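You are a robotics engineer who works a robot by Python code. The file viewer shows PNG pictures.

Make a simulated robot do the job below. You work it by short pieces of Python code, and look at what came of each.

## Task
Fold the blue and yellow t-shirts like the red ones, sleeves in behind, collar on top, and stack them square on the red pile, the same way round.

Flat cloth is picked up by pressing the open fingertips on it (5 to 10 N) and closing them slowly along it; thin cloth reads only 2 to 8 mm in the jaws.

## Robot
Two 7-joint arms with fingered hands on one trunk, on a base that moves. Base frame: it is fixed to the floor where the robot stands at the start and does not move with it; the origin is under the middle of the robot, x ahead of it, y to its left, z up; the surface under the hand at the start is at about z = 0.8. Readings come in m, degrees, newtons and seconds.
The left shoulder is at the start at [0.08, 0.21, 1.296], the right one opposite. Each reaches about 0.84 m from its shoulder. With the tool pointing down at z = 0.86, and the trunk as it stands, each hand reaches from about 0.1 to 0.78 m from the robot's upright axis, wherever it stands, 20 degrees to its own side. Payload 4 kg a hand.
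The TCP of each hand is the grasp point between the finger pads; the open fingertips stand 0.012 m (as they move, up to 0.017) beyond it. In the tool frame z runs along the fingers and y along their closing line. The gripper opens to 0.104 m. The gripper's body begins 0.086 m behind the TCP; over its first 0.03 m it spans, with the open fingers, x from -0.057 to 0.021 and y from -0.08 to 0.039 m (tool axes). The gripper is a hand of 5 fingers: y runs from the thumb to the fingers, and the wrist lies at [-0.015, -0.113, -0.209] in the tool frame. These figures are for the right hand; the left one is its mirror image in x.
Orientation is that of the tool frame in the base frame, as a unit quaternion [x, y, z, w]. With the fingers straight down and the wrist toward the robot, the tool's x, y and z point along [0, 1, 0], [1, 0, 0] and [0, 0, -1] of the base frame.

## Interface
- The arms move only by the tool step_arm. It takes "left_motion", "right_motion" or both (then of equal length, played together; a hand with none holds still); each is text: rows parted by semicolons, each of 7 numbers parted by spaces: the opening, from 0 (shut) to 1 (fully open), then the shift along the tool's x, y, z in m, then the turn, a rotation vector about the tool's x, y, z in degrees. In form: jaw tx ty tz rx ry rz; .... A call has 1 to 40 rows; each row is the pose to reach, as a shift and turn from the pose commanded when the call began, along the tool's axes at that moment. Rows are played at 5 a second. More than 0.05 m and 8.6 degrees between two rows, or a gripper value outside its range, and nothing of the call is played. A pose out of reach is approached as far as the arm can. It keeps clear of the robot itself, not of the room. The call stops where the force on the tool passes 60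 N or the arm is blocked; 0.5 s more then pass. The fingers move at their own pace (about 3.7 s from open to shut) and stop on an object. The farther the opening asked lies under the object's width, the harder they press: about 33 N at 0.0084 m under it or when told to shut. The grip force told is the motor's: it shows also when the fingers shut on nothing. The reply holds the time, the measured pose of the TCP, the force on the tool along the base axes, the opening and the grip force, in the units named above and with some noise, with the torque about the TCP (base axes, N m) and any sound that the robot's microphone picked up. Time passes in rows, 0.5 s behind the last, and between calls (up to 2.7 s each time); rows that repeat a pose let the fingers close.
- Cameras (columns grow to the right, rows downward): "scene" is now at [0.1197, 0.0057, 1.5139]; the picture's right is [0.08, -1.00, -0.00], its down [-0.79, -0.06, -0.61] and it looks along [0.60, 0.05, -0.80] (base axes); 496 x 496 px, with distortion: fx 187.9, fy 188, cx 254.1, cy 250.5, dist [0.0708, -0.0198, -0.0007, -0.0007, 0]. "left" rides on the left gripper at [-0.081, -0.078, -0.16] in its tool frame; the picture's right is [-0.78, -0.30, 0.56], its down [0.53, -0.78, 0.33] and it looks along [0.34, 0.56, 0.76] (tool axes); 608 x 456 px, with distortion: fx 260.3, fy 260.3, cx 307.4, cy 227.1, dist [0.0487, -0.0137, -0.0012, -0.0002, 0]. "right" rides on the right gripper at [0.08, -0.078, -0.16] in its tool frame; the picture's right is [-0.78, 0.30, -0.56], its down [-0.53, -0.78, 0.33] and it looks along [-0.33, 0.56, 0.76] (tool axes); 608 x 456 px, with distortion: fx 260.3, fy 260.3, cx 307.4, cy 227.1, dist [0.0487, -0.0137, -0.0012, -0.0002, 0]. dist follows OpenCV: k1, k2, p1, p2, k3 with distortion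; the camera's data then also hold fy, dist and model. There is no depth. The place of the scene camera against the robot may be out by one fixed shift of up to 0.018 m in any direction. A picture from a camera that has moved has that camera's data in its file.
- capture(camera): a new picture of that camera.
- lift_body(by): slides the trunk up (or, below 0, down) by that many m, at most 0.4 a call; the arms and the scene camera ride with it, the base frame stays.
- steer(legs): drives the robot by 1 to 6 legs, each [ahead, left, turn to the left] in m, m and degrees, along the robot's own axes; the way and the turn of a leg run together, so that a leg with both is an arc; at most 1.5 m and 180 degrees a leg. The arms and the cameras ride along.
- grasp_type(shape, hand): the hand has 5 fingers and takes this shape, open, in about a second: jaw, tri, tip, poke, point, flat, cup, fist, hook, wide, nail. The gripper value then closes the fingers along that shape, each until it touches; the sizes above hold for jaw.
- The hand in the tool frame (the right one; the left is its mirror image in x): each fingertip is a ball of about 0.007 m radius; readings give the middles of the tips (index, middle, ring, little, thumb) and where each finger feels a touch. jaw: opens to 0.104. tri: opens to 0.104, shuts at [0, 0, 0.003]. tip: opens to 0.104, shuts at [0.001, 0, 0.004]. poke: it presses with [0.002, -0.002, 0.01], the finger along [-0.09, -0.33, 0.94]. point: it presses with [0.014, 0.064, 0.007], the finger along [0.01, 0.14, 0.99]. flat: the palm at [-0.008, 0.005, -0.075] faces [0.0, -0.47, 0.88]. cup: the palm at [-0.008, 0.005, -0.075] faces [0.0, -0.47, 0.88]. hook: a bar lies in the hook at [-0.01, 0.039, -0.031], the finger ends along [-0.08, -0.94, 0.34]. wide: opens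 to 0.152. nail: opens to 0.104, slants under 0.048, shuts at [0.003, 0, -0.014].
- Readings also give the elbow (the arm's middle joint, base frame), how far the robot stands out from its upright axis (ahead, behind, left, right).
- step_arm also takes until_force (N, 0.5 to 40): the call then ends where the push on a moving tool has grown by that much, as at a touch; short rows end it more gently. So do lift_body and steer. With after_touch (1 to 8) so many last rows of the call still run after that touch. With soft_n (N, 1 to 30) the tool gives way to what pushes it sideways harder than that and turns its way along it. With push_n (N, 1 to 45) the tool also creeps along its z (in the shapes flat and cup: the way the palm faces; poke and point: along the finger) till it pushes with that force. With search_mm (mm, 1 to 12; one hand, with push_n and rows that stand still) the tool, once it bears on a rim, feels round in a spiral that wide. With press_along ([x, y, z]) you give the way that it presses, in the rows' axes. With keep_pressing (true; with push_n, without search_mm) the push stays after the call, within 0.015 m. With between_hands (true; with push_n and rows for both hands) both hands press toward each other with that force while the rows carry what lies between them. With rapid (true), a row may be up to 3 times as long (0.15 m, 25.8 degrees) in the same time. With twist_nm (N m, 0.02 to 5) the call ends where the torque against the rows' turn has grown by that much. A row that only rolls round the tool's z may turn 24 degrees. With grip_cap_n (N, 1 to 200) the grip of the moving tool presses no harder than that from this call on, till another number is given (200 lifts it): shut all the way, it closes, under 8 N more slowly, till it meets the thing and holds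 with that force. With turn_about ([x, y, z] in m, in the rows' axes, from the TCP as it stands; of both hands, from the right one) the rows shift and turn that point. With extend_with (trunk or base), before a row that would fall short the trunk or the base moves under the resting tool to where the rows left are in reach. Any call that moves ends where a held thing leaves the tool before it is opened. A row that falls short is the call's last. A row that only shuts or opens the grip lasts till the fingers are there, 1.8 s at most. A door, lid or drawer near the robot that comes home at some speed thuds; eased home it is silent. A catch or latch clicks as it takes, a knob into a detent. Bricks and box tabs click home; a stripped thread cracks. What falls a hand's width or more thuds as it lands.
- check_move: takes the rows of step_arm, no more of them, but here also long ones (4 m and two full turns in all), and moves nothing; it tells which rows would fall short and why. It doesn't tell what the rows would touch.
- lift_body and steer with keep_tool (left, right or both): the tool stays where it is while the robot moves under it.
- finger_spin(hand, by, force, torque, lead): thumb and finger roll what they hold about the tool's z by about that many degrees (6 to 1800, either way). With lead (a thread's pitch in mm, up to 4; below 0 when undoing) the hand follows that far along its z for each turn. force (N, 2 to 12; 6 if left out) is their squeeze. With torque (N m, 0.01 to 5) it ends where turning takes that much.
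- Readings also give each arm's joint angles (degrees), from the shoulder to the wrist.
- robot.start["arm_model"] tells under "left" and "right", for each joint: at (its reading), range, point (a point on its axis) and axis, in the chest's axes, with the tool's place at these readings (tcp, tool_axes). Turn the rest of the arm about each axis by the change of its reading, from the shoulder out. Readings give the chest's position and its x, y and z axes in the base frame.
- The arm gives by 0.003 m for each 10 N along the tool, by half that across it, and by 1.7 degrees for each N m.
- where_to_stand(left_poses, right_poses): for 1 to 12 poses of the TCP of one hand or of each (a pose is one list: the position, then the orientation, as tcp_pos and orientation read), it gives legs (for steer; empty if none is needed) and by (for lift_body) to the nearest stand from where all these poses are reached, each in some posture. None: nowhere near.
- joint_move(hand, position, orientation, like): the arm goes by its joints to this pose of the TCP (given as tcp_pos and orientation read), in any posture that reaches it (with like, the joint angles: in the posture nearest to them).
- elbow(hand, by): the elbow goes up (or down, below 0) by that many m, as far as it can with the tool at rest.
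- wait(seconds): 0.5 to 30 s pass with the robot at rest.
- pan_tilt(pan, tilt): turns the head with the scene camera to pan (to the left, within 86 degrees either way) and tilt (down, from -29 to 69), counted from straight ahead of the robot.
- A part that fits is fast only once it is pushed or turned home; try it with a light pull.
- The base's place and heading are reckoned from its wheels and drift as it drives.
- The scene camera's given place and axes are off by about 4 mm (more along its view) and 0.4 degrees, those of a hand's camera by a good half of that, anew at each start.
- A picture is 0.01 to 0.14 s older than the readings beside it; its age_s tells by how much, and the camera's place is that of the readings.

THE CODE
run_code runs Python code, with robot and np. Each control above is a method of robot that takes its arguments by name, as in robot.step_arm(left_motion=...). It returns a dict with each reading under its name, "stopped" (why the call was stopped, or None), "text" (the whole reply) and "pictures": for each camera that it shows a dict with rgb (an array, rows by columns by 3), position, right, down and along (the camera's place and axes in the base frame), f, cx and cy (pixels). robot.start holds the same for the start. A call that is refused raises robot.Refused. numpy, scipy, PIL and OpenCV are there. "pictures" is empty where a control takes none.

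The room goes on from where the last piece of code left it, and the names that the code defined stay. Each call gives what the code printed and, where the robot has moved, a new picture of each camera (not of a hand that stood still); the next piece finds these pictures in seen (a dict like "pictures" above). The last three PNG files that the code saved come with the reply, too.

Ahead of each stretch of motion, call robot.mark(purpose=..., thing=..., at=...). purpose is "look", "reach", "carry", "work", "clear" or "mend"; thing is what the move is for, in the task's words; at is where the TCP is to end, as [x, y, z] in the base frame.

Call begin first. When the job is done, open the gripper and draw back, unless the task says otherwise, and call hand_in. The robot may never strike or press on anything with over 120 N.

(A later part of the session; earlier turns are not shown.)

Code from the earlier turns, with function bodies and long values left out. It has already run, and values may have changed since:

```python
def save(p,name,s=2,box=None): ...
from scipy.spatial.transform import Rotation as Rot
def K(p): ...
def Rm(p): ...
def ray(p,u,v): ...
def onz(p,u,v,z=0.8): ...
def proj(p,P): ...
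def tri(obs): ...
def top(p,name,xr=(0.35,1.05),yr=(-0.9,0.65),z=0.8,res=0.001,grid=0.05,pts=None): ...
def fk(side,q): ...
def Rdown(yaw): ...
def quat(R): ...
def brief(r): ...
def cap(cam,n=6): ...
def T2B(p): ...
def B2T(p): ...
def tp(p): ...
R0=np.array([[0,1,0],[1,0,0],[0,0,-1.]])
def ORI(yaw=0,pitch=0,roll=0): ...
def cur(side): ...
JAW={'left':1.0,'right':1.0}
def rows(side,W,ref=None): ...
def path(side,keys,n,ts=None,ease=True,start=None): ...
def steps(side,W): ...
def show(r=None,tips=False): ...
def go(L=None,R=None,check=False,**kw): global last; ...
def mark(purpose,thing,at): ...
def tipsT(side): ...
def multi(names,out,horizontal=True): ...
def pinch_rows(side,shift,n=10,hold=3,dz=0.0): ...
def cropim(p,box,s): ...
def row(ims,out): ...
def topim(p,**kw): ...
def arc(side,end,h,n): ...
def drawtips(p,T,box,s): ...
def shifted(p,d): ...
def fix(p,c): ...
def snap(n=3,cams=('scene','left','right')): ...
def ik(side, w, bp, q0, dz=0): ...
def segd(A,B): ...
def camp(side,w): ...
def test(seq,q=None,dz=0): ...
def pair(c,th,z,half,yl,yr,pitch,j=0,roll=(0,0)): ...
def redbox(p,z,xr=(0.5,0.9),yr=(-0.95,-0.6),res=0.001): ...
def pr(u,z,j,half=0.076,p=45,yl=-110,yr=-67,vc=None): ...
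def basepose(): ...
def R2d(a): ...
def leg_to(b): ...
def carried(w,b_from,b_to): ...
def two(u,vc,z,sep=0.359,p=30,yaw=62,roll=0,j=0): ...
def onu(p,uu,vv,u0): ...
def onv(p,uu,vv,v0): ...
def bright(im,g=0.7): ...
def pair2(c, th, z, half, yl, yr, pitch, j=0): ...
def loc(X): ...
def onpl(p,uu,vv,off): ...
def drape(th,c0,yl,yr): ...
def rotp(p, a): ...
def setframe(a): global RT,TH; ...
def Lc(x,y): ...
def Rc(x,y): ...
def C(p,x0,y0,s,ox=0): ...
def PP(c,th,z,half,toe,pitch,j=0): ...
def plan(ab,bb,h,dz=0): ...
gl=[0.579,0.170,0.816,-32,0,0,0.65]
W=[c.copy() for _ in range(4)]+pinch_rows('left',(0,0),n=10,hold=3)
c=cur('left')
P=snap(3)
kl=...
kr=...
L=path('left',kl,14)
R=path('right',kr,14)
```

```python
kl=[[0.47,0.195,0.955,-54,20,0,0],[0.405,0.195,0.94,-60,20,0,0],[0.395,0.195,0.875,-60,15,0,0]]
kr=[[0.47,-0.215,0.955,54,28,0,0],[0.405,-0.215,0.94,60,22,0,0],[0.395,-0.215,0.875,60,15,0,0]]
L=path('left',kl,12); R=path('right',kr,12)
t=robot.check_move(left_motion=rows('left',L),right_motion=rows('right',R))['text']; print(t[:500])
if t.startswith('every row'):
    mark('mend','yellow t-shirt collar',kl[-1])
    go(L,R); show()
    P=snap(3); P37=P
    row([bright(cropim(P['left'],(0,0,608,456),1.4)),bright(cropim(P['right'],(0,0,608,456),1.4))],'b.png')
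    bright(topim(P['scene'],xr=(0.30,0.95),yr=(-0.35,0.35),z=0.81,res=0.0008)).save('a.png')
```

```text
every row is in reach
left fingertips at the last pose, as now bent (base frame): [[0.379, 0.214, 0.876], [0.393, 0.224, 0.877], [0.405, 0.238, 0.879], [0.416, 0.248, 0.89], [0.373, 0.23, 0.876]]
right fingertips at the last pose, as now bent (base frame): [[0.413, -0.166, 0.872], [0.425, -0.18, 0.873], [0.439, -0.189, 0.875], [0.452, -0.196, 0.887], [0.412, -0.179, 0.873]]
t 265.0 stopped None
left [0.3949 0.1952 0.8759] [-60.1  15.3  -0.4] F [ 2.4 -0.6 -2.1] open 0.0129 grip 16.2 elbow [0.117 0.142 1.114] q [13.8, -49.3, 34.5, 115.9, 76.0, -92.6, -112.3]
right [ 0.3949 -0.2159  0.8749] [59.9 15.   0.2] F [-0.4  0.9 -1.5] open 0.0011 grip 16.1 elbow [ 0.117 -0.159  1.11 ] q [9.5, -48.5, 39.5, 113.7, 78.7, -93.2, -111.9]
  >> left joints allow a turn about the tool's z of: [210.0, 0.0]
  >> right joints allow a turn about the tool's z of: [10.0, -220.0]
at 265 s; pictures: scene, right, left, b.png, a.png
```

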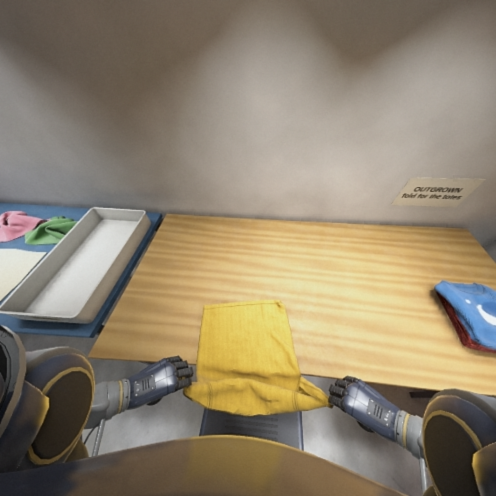

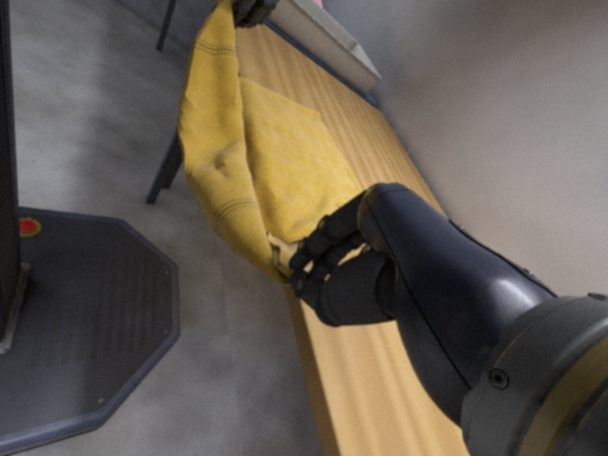

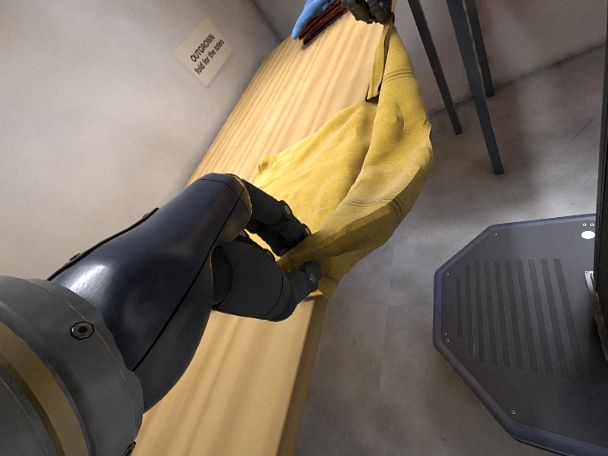

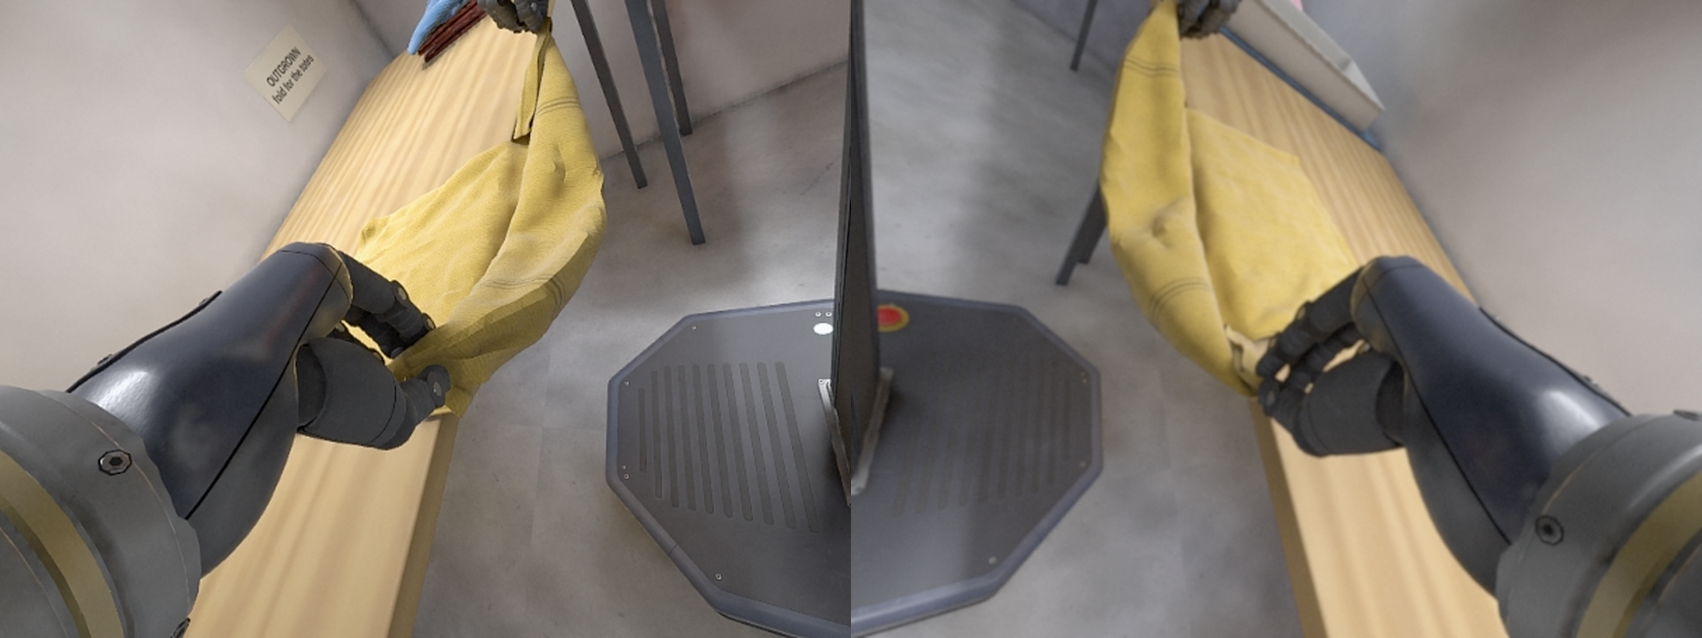

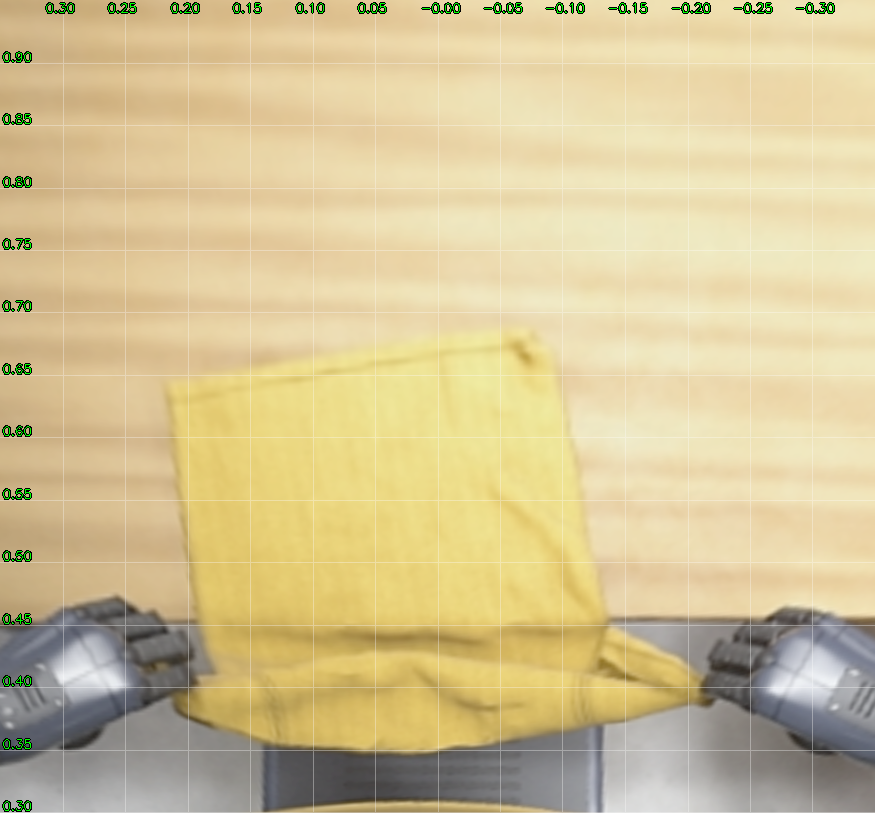

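```python
kl=[[0.42,0.197,0.84,-58,12,0,0],[0.478,0.203,0.826,-55,8,0,0]]
kr=[[0.42,-0.21,0.84,58,12,0,0],[0.485,-0.205,0.824,55,8,0,0]]
L=path('left',kl,7); R=list(path('right',kr,7))
R+=[np.r_[R[-1][:6],0.15],np.r_[R[-1][:6],0.3]]
hr=[0.655,-0.07,0.875,32,0,0,0.55]
R+=list(path('right',[[0.495,-0.21,0.875,53,8,0,0.4],[0.58,-0.14,0.90,42,4,0,0.55],hr],10,start=R[-1]))
R=np.array(R); L=np.array(list(L)+[L[-1]]*(len(R)-len(L)))
print(steps('right',R))
t=robot.check_move(left_motion=rows('left',L),right_motion=rows('right',R))['text']; print(t[:300])
if t.startswith('every row'):
    mark('mend','yellow t-shirt cuffs',kr[-1]); go(L[:9],R[:9])
    mark('reach','yellow t-shirt hem',hr); go(None,R[9:]); show()
    P=snap(3); P38=P
    row([bright(cropim(P['left'],(0,0,608,456),1.4)),bright(cropim(P['right'],(0,0,608,456),1.4))],'b.png')
    row([bright(topim(P['scene'],xr=(0.33,0.80),yr=(-0.3,0.3),z=0.805,res=0.0008)),bright(topim(P['right'],xr=(0.33,0.80),yr=(-0.3,0.3),z=0.805,res=0.0008))],'a.png')
```

```text
(np.float64(0.04048911563755345), np.float64(3.966903108514687))
every row is in reach
left fingertips at the last pose, as now bent (base frame): [[0.463, 0.229, 0.824], [0.475, 0.241, 0.825], [0.486, 0.255, 0.828], [0.497, 0.266, 0.84], [0.455, 0.245, 0.827]]
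right fingertips at the last pose, as now bent (base frame): [[0.664, 0.001, 0.87], [0.669, -0.017, 0.8
t 271.6 stopped None
left [0.4787 0.2033 0.8255] [-54.7   7.8   0. ] F [ 1.1 -0.5 -1.7] open 0.0129 grip 16.1 elbow [0.16  0.163 1.065] q [11.6, -35.9, 23.5, 110.5, 59.5, -80.3, -98.5]
right [ 0.6543 -0.0701  0.8745] [32.1 -0.   0. ] F [ 0.2  0.7 -1.1] open 0.0555 grip 0.1 elbow [ 0.286 -0.216  1.003] q [-1.1, -8.2, -13.9, 109.8, 9.3, -66.5, -18.6]
  >> right joints allow a turn about the tool's z of: [100.0, -210.0]
at 273 s; pictures: scene, right, left, b.png, a.png
```

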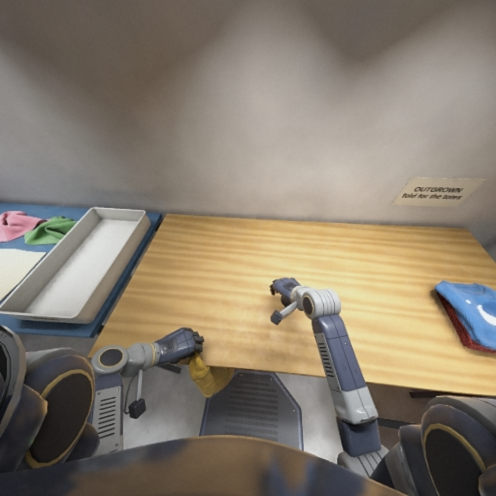

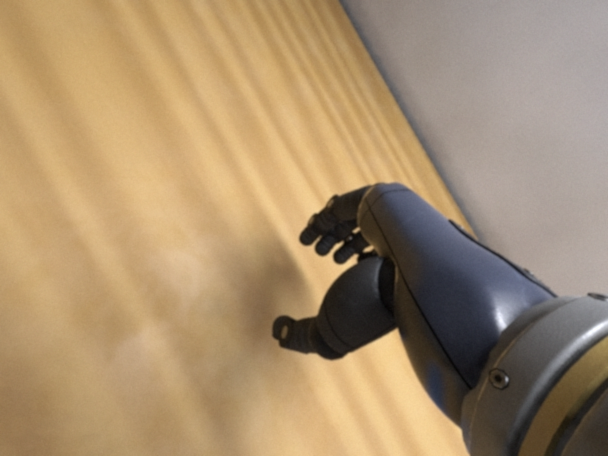

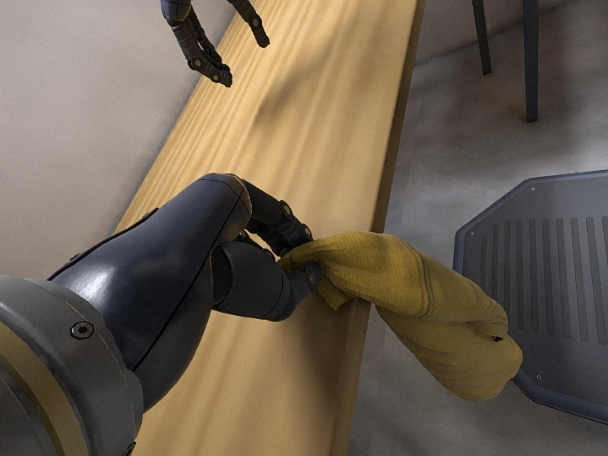

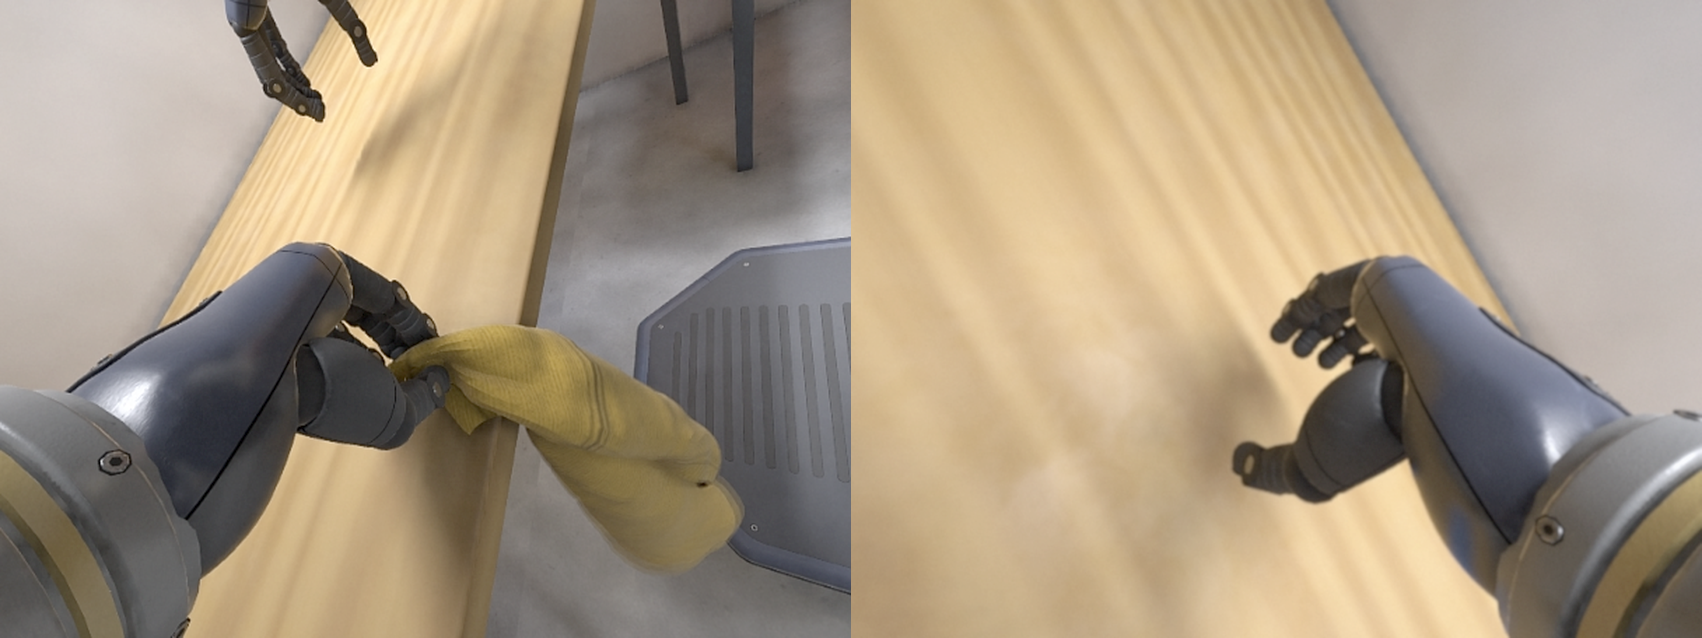

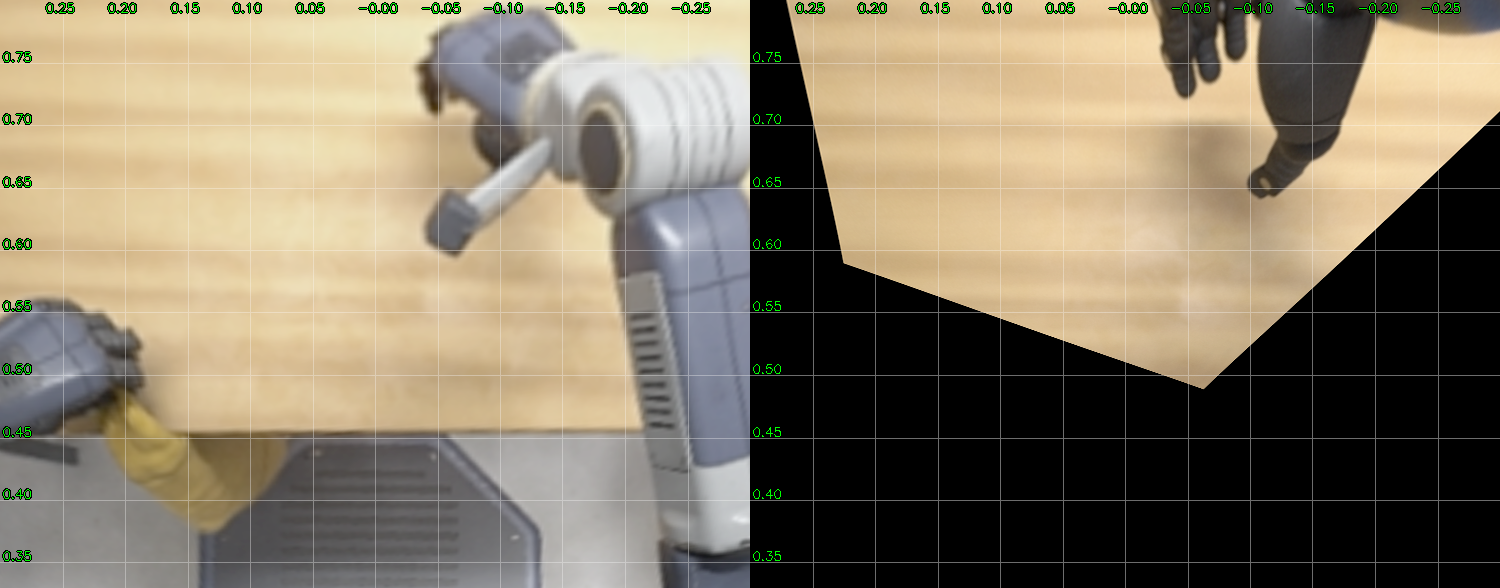

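```python
kl=[[0.56,0.19,0.95,-52,20,0,0],[0.68,0.15,1.18,-45,48,0,0],[0.74,0.10,1.40,-42,70,0,0]]
L=path('left',kl,20,ts=[0.25,0.63,1])
hr=[0.66,-0.16,0.96,50,45,0,0.6]
R=np.array(list(path('right',[hr],14))+[hr]*6)
print(steps('left',L),steps('right',R))
t=robot.check_move(left_motion=rows('left',L),right_motion=rows('right',R))['text']; print(t[:300])
if t.startswith('every row'):
    mark('mend','yellow t-shirt',kl[-1]); go(L,R); show()
    P=snap(3); P39=P
    row([bright(cropim(P['left'],(0,0,608,456),1.4)),bright(cropim(P['right'],(0,0,608,456),1.4))],'b.png')
    bright(cropim(P['scene'],(130,80,380,380),3.2)).save('a.png')
```

```text
(np.float64(0.045885253517810975), np.float64(5.28166523226182)) (np.float64(0.011344954951329601), np.float64(4.4243128989251455))
every row is in reach
left fingertips at the last pose, as now bent (base frame): [[0.728, 0.154, 1.414], [0.737, 0.168, 1.414], [0.745, 0.185, 1.412], [0.745, 0.204, 1.417], [0.723, 0.164, 1.401]]
right fingertips at the last pose, as now bent (base frame): [[0.683, -0.073, 0.982], [0.698, -0.082, 
t 280.2 stopped None
left [0.7375 0.0989 1.4011] [-41.9  70.   -0.5] F [ 3.3 -1.2 -7.2] open 0.0129 grip 16.2 elbow [0.548 0.204 1.074] q [-0.2, 45.8, 15.9, 124.7, 56.7, -76.2, -15.7]
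right [ 0.661  -0.1604  0.9596] [49.9 44.8  0. ] F [-2.3 -0.1 -2.9] open 0.0622 grip 0.1 elbow [ 0.268 -0.186  1.008] q [12.1, -12.2, 20.6, 101.6, 86.1, -82.0, -88.8]
  >> left joints allow a turn about the tool's z of: [200.0, -130.0]
  >> right joints allow a turn about the tool's z of: [60.0, -50.0]
at 281 s; pictures: scene, right, left, b.png, a.png
```

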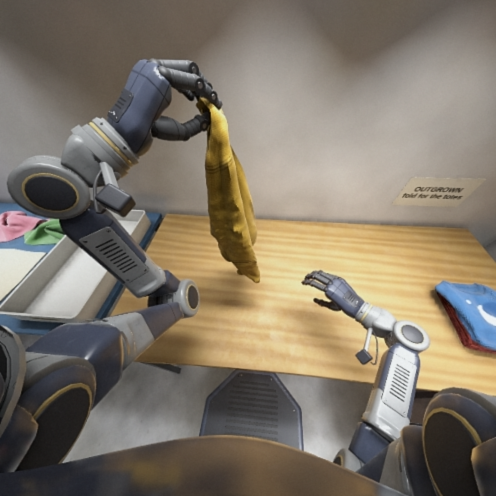

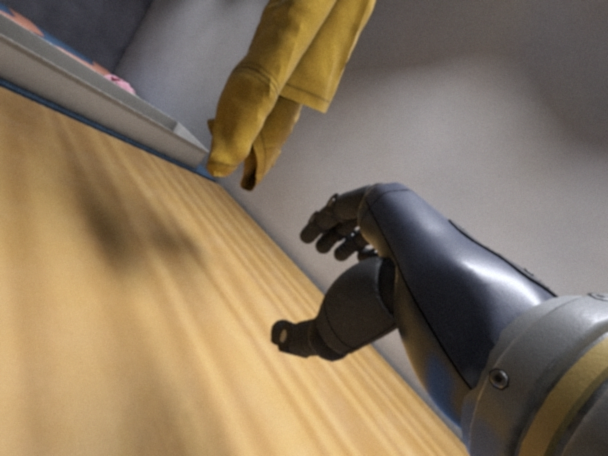

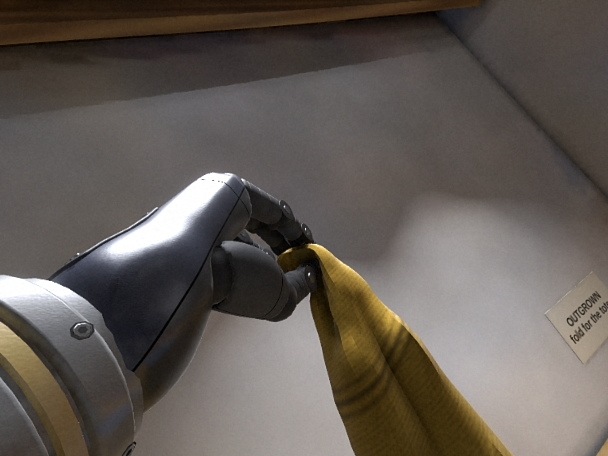

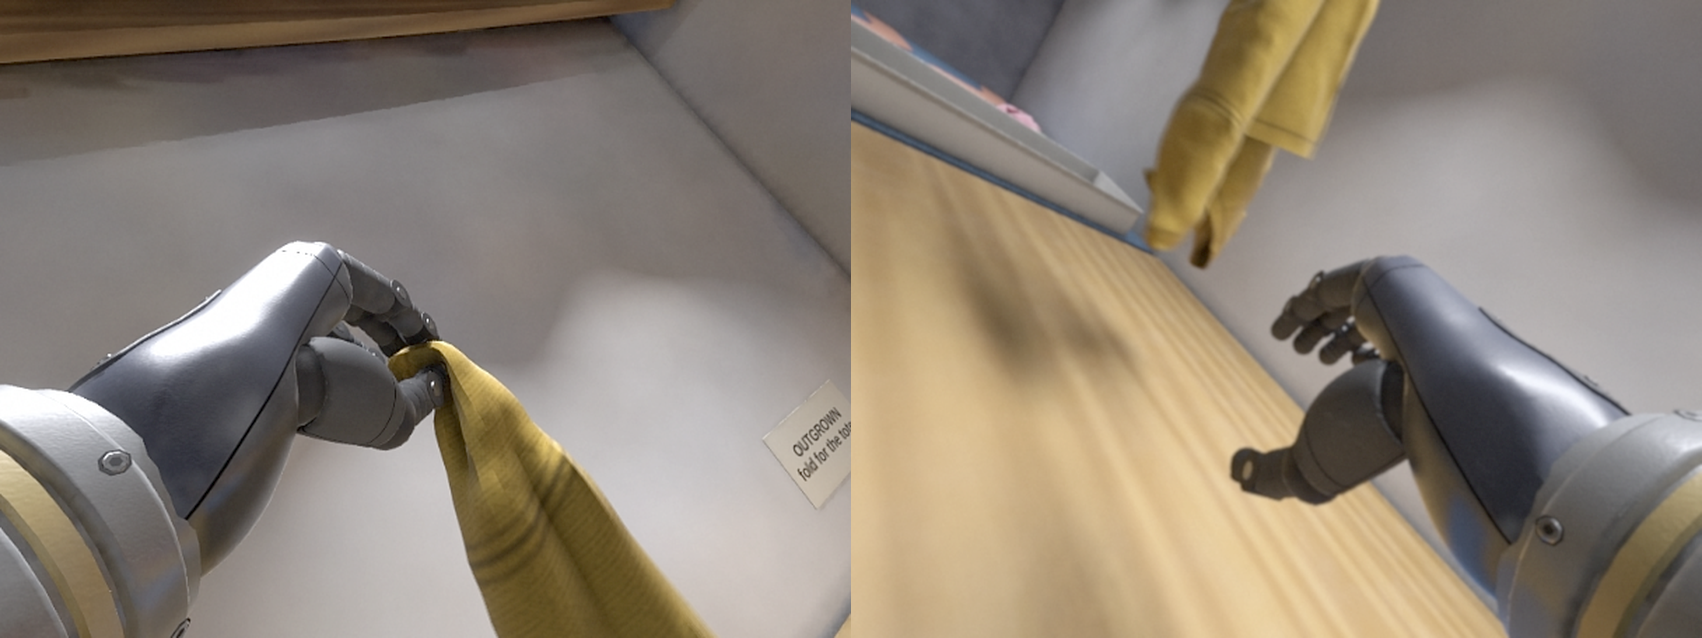

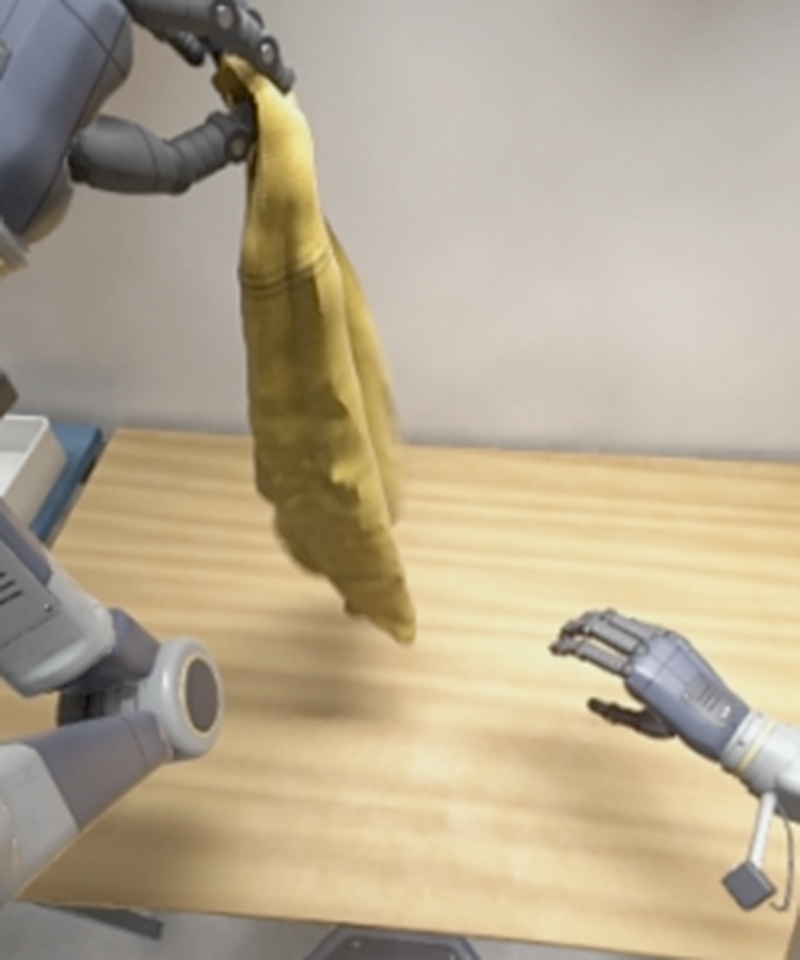

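```python
P=snap(6); P39=P
bright(cropim(P['right'],(170,0,400,210),5),0.55).save('b.png')
bright(cropim(P['scene'],(180,130,290,300),6),0.55).save('a.png')
```

```text
at 284 s; pictures: b.png, a.png
```

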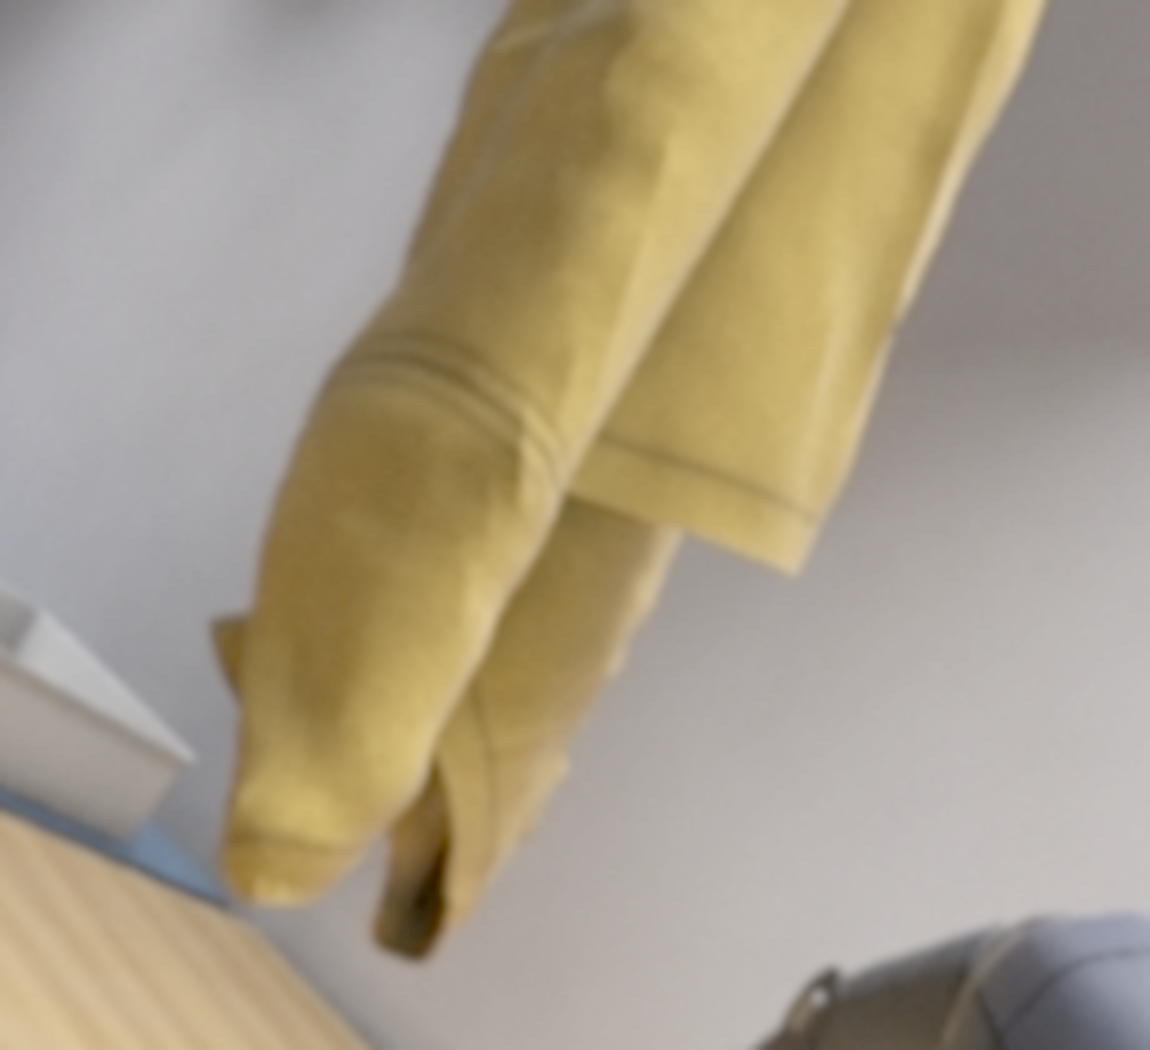

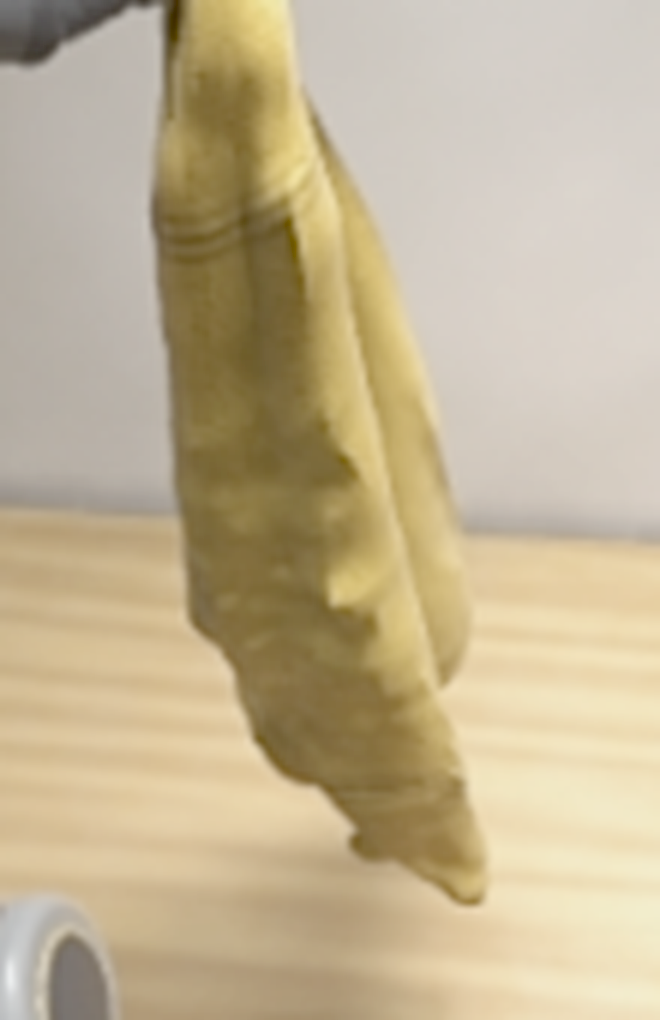

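```python
r_=P['right']; s_=P['scene']; Rc=C(r_,170,0,5); Sc=C(s_,180,130,6)
g=cur('left')[:3]
for n,o in [('sleeve tip',[Rc(275,903),Sc(475,903)]),('cuff low',[Rc(212,620),Sc(350,843)]),('l hem corner?',[Rc(797,573),Sc(445,685)]),('armhole r',[Rc(560,480),Sc(462,782)])]:
    X,e=tri(o); print(n,X.round(3),e,np.linalg.norm(X-g).round(3))
print(r_['position'])
for n,q in (('rhem',Rc(410,960)),('lhem',Rc(797,573))):
    d=ray(*q)
    for t in np.arange(0.25,0.56,0.04):
        X=np.array(r_['position'])+d*t; print(n,round(t,2),X.round(3),np.linalg.norm(X-g).round(3),((proj(s_,X)[0]+0.5-[180,130])*6).round(0))
```

```text
sleeve tip [0.691 0.009 0.957] [array([-2.6, -0.5]), array([ 0.5, -0.7])] 0.455
cuff low [0.693 0.08  1.   ] [array([2.4, 0.7]), array([-0.5,  0.7])] 0.404
l hem corner? [0.752 0.016 1.091] [array([-16.1,  -4.4]), array([ 5.7, -4.4])] 0.322
armhole r [0.695 0.017 1.07 ] [array([-3.8, -1. ]), array([ 1. , -1.1])] 0.343
[ 0.49055415 -0.23593629  1.01811671]
rhem 0.25 [ 0.667 -0.063  0.977] 0.459 [613. 932.]
rhem 0.29 [ 0.695 -0.036  0.97 ] 0.453 [561. 887.]
rhem 0.33 [ 0.723 -0.008  0.964] 0.45 [512. 846.]
rhem 0.37 [0.751 0.02  0.957] 0.451 [467. 807.]
rhem 0.41 [0.779 0.047 0.951] 0.455 [425. 772.]
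rhem 0.45 [0.807 0.075 0.944] 0.463 [386. 738.]
rhem 0.49 [0.836 0.103 0.938] 0.474 [349. 707.]
rhem 0.53 [0.864 0.13  0.931] 0.488 [315. 678.]
lhem 0.25 [ 0.675 -0.077  1.073] 0.377 [666. 822.]
lhem 0.29 [ 0.705 -0.051  1.082] 0.354 [613. 755.]
lhem 0.33 [ 0.734 -0.026  1.09 ] 0.335 [561. 692.]
lhem 0.37 [ 0.764 -0.     1.099] 0.319 [513. 631.]
lhem 0.41 [0.793 0.025 1.108] 0.307 [466. 573.]
lhem 0.45 [0.823 0.051 1.117] 0.301 [421. 517.]
lhem 0.49 [0.853 0.076 1.125] 0.3 [378. 463.]
lhem 0.53 [0.882 0.102 1.134] 0.304 [336. 411.]
at 284 s; pictures: none, as the robot has not moved
```

```python
pr=[0.80,-0.05,0.965,0,0,90,0.65]
def slerp_path(side,end,n,ease=True):
    from scipy.spatial.transform import Slerp
    c=cur(side); S=Slerp([0,1],Rot.from_matrix([ORI(*c[3:6]),ORI(*end[3:6])])); W=[]
    for i in range(1,n+1):
        s=i/n
        if ease: s=0.7*s+0.3*(0.5-0.5*np.cos(np.pi*s))
        e=Rot.from_matrix(S(s).as_matrix()@R0.T).as_euler('ZYX',degrees=True)
        w=c+(np.array(end,float)-c)*s; w[3:6]=[e[0],-e[1],e[2]]; W.append(w)
    return np.array(W)
R=slerp_path('right',pr,18); print(steps('right',R))
t=robot.check_move(right_motion=rows('right',R))['text']; print(t[:400])
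```

```text
(np.float64(0.011531404816095813), np.float64(5.849538522362144))
every row is in reach
right fingertips at the last pose, as now bent (base frame): [[0.838, 0.031, 0.971], [0.838, 0.031, 0.954], [0.84, 0.027, 0.937], [0.843, 0.015, 0.923], [0.762, 0.023, 0.965]]
at 284 s; pictures: scene
```

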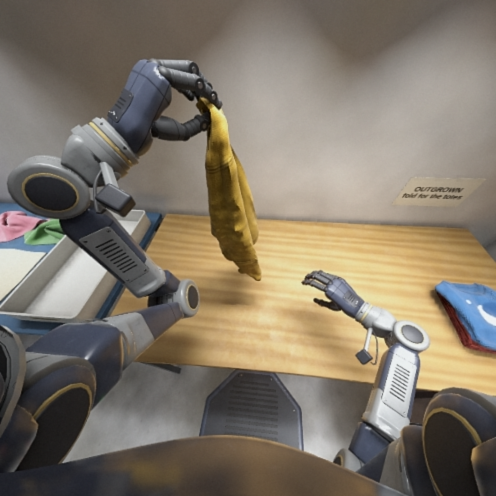

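```python
mark('reach','yellow t-shirt hem corner',pr); go(None,R); show()
P=snap(5); P40=P
bright(cropim(P['right'],(0,0,608,456),2.2),0.6).save('b.png')
```

```text
t 288.0 stopped None
left [0.7372 0.0988 1.4013] [-42.3  70.   -0.2] F [ 3.8 -1.5 -7. ] open 0.0129 grip 16.1 elbow [0.548 0.204 1.074] q [-0.2, 45.9, 15.9, 124.9, 56.6, -76.3, -15.5]
right [ 0.8001 -0.0494  0.9649] [ 0.1 -0.2 90.4] F [-4.4 -0.3 -2.7] open 0.0681 grip 0.0 elbow [ 0.393 -0.206  1.   ] q [0.2, 12.4, 10.9, 64.4, 94.6, -64.0, -14.7]
  >> right joints allow a turn about the tool's z of: [140.0, -60.0]
at 288 s; pictures: scene, right, b.png
```

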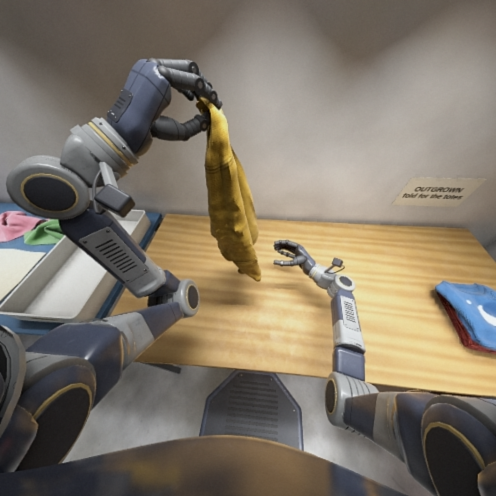

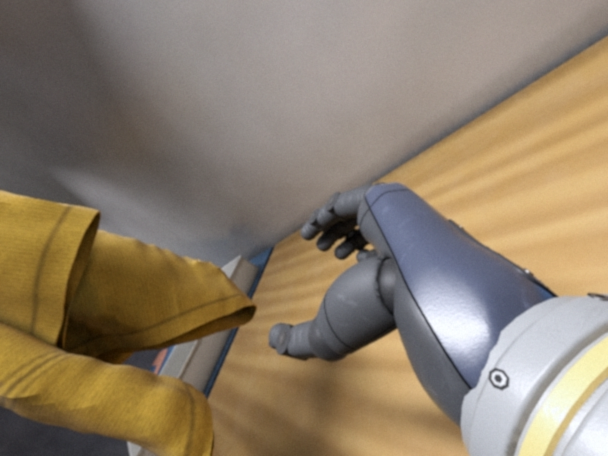

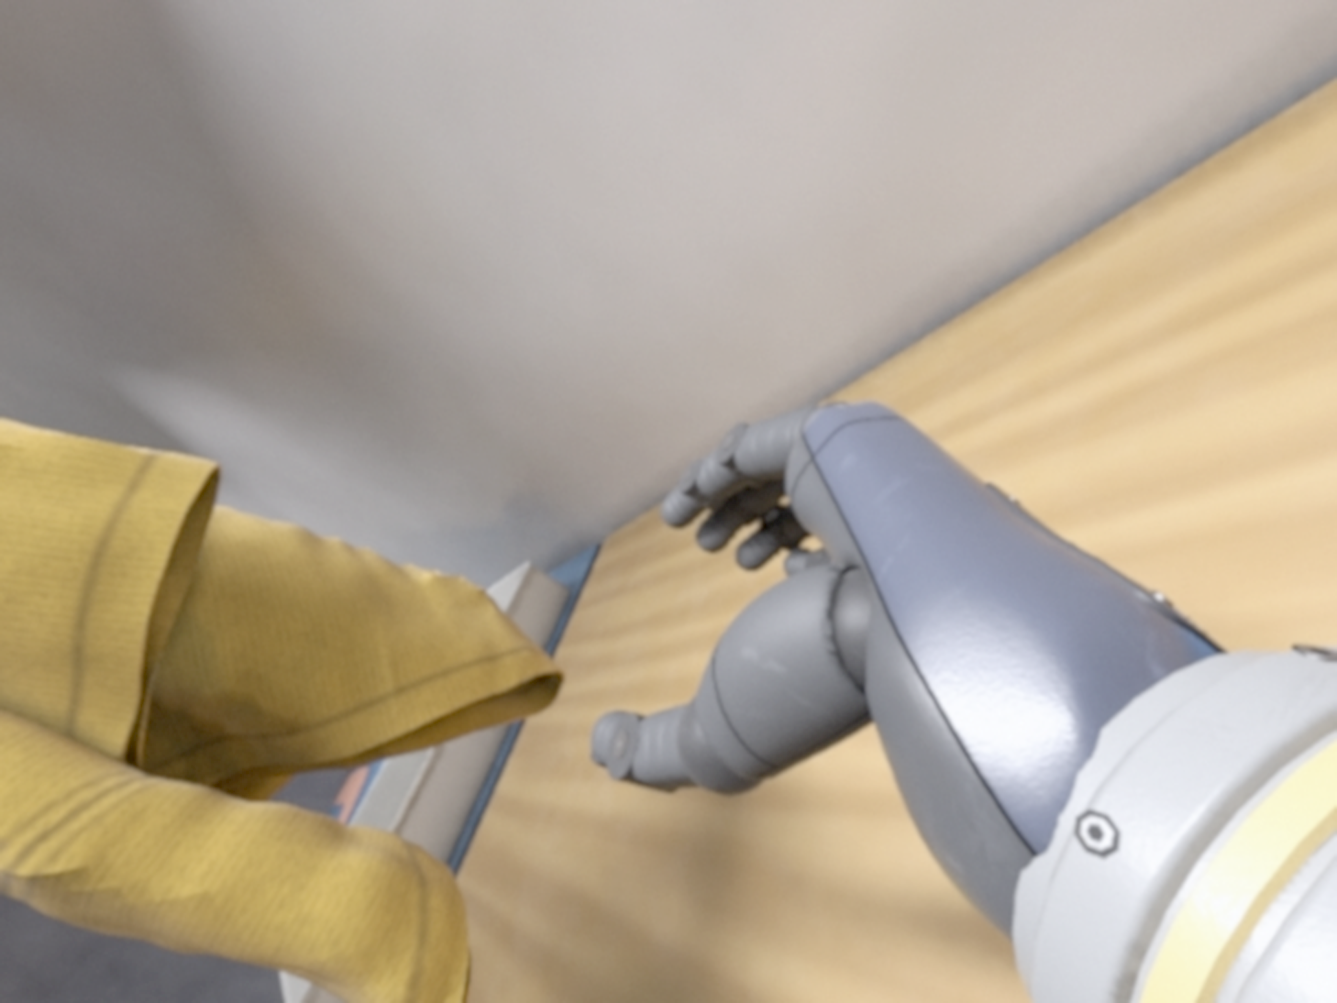

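```python
R2=C(P['right'],0,0,2.2); Rc=C(P39['right'],170,0,5)
for n,o in [('rhem tip',[Rc(425,960),R2(562,680)]),('rhem tip b',[Rc(378,940),R2(548,706)]),('bump',[Rc(566,768),R2(462,577)]),('lhem',[Rc(797,573),R2(218,467)]),('lhem stitch',[Rc(820,520),R2(155,452)])]:
    X,e=tri(o); print(n,X.round(3),e)
```

```text
rhem tip [0.793 0.056 0.952] [array([ 0.2, -0.8]), array([1.2, 0.3])]
rhem tip b [0.782 0.067 0.949] [array([ 0.3, -1.1]), array([1.7, 0.4])]
bump [0.819 0.077 1.02 ] [array([-1.3,  3.3]), array([-5.4, -1.4])]
lhem [0.799 0.03  1.109] [array([-0.1,  0.2]), array([-0.3, -0.2])]
lhem stitch [0.794 0.03  1.124] [array([ 0.3, -0.3]), array([1. , 0.5])]
at 288 s; pictures: none, as the robot has not moved
```

```python
gr=[0.796,0.074,0.977,0,0,90,0.65]
R=list(path('right',[gr],7))
for i in range(1,10): R.append(np.r_[gr[:6],0.65*(1-i/9)])
R+=[R[-1]]*2; R=np.array(R)
t=robot.check_move(right_motion=rows('right',R))['text']; print(t[:100])
if t.startswith('every row'):
    mark('reach','yellow t-shirt hem corner',gr); go(None,R,grip_cap_n=19); show(tips=True)
    P=snap(3); P41=P
    bright(cropim(P['right'],(60,100,460,456),2.6),0.6).save('b.png')
```

```text
every row is in reach
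right fingertips at the last pose, as now bent (base frame): [[0.826, 0.154, 0
t 293.2 stopped None
left [0.737  0.099  1.4014] [-42.3  70.   -0.2] F [ 3.6 -1.6 -7.1] open 0.0129 grip 15.7 elbow [0.548 0.204 1.074] q [-0.2, 45.9, 15.9, 124.9, 56.7, -76.3, -15.5]
   tips [[-0.0075, 0.0151, 0.0036], [0.0109, 0.0148, 0.0024], [0.0278, 0.0109, -0.0008], [0.0434, 0.0122, -0.0118], [-0.0015, 0.0003, -0.0005]]
right [0.7958 0.0743 0.9765] [ 0.1  0.3 89.8] F [-4.3 -1.8 -5.6] open 0.0115 grip 19.0 elbow [ 0.389 -0.197  0.999] q [-15.6, 12.1, 4.2, 67.1, 101.3, -42.4, -16.6]
   tips [[0.0068, 0.0129, 0.0031], [-0.0102, 0.0127, 0.0016], [-0.0287, 0.0101, -0.0009], [-0.0428, 0.0115, -0.0126], [0.0016, -0.0006, -0.0013]]
  >> left_mean force: [3.84, -1.27, -7.04]
  >> right_mean force: [-4.1, -2.11, -5.58]
  >> right joints allow a turn about the tool's z of: [150.0, -60.0]
at 294 s; pictures: scene, right, b.png
```

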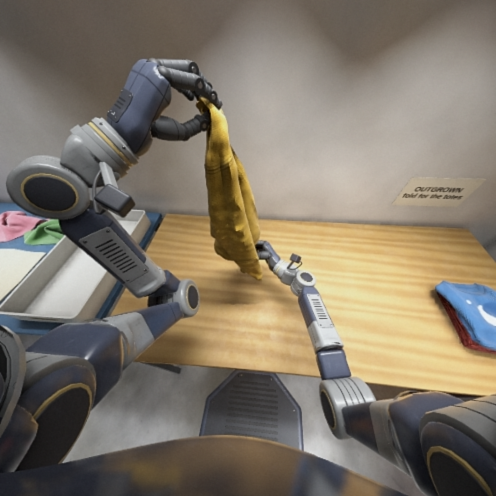

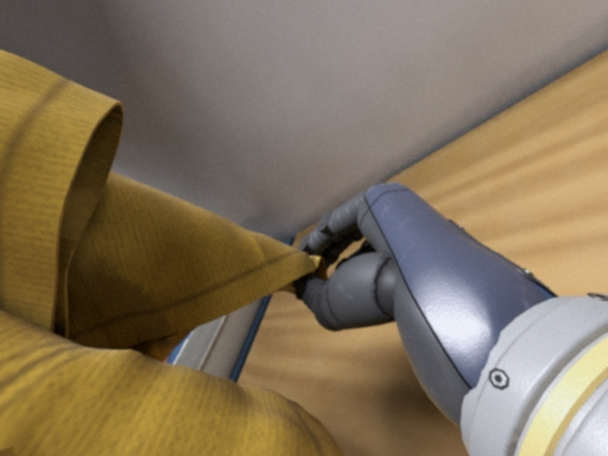

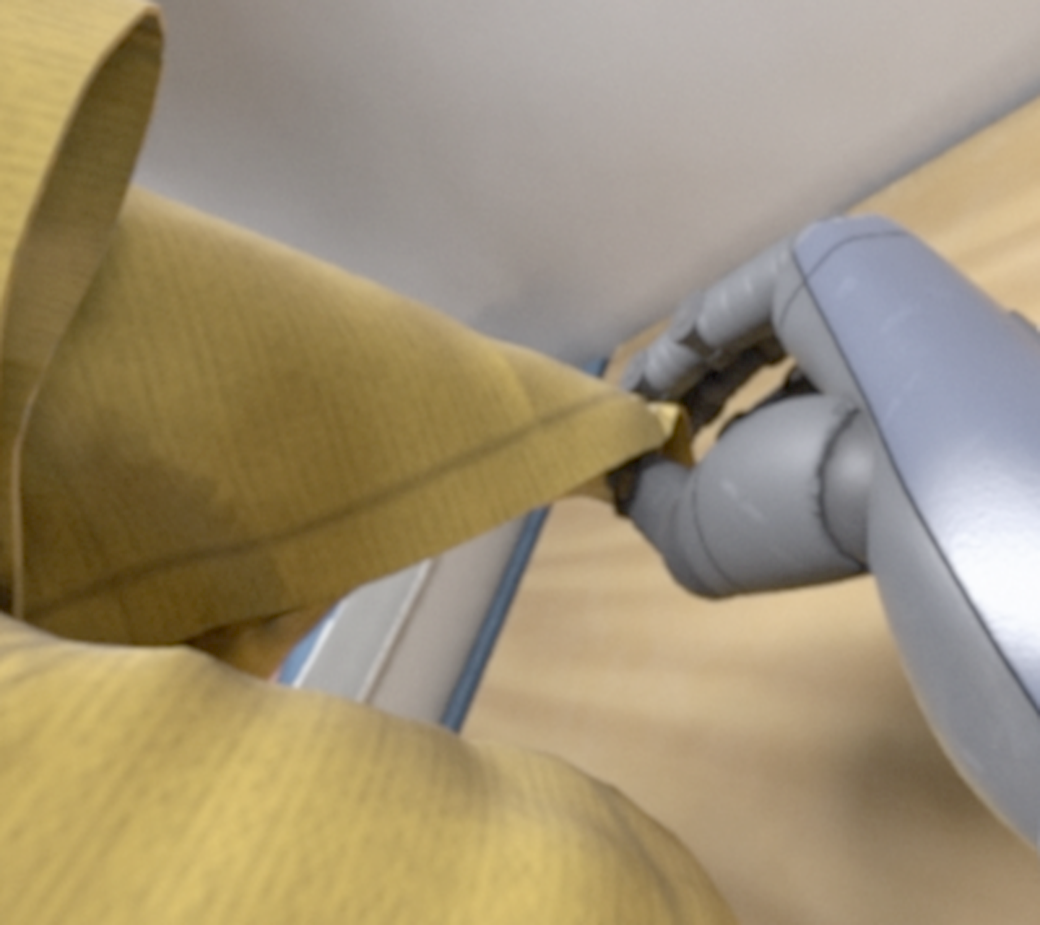

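```python
er=[0.75,-0.04,1.40,42,70,0,0]; el=[0.75,0.12,1.06,0,0,-90,0]
n=20
R=slerp_path('right',er,n); L=slerp_path('left',el,n)
R[:,:3]=path('right',[[0.79,-0.08,1.07,0,0,0,0],[0.77,-0.12,1.22,0,0,0,0],er],n,ts=[0.35,0.65,1])[:,:3]
L[:,:3]=path('left',[[0.74,0.20,1.31,0,0,0,0],[0.74,0.21,1.18,0,0,0,0],el],n,ts=[0.35,0.65,1])[:,:3]
print(np.linalg.norm(L[:,:3]-R[:,:3],axis=1).round(3))
L=list(L)+[np.r_[el[:6],0.3],np.r_[el[:6],0.55]]
pl=[0.76,0.19,1.07,0,0,-90,0.65]
L+=list(path('left',[pl],5,start=L[-1])); L=np.array(L); R=np.array(list(R)+[R[-1]]*7)
print(steps('left',L),steps('right',R))
t=robot.check_move(left_motion=rows('left',L),right_motion=rows('right',R))['text']; print(t[:400])
if t.startswith('every row'):
    mark('mend','yellow t-shirt hem corner',er); go(L,R); show()
```

```text
[0.423 0.416 0.409 0.402 0.396 0.39  0.38  0.366 0.349 0.335 0.329 0.332
 0.337 0.339 0.341 0.344 0.349 0.357 0.366 0.376]
(np.float64(0.03024684689452324), np.float64(5.446619527335981)) (np.float64(0.03625044557949114), np.float64(5.435577772122288))
every row is in reach
left fingertips at the last pose, as now bent (base frame): [[0.756, 0.256, 1.077], [0.756, 0.257, 1.06], [0.752, 0.259, 1.042], [0.752, 0.271, 1.027], [0.741, 0.259, 1.072]]
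right fingertips at the last pose, as now bent (base frame): [[0.753, 0.037, 1.41], [0.763, 0.025, 1.411], [0.773, 0.011, 1.408], [0.776, -0.006, 1.414], [0.75, 0.027, 1.4]]
t 301.4 stopped None
left [0.7612 0.1894 1.0706] [  0.2   0.1 -89.9] F [ 1.4  1.7 -5.6] open 0.0662 grip 0.1 elbow [0.418 0.209 1.004] q [7.3, 16.8, 31.8, 82.0, 81.4, -92.0, 6.1]
right [ 0.7513 -0.0402  1.4006] [41.  69.9  1. ] F [-2.7 -1.3 -4.9] open 0.007 grip 19.1 elbow [ 0.543 -0.201  1.068] q [-2.2, 44.6, 2.3, 124.1, 44.2, -65.7, -9.1]
  >> left joints allow a turn about the tool's z of: [70.0, -140.0]
  >> right joints allow a turn about the tool's z of: [140.0, -210.0]
at 302 s; pictures: scene, right, left
```

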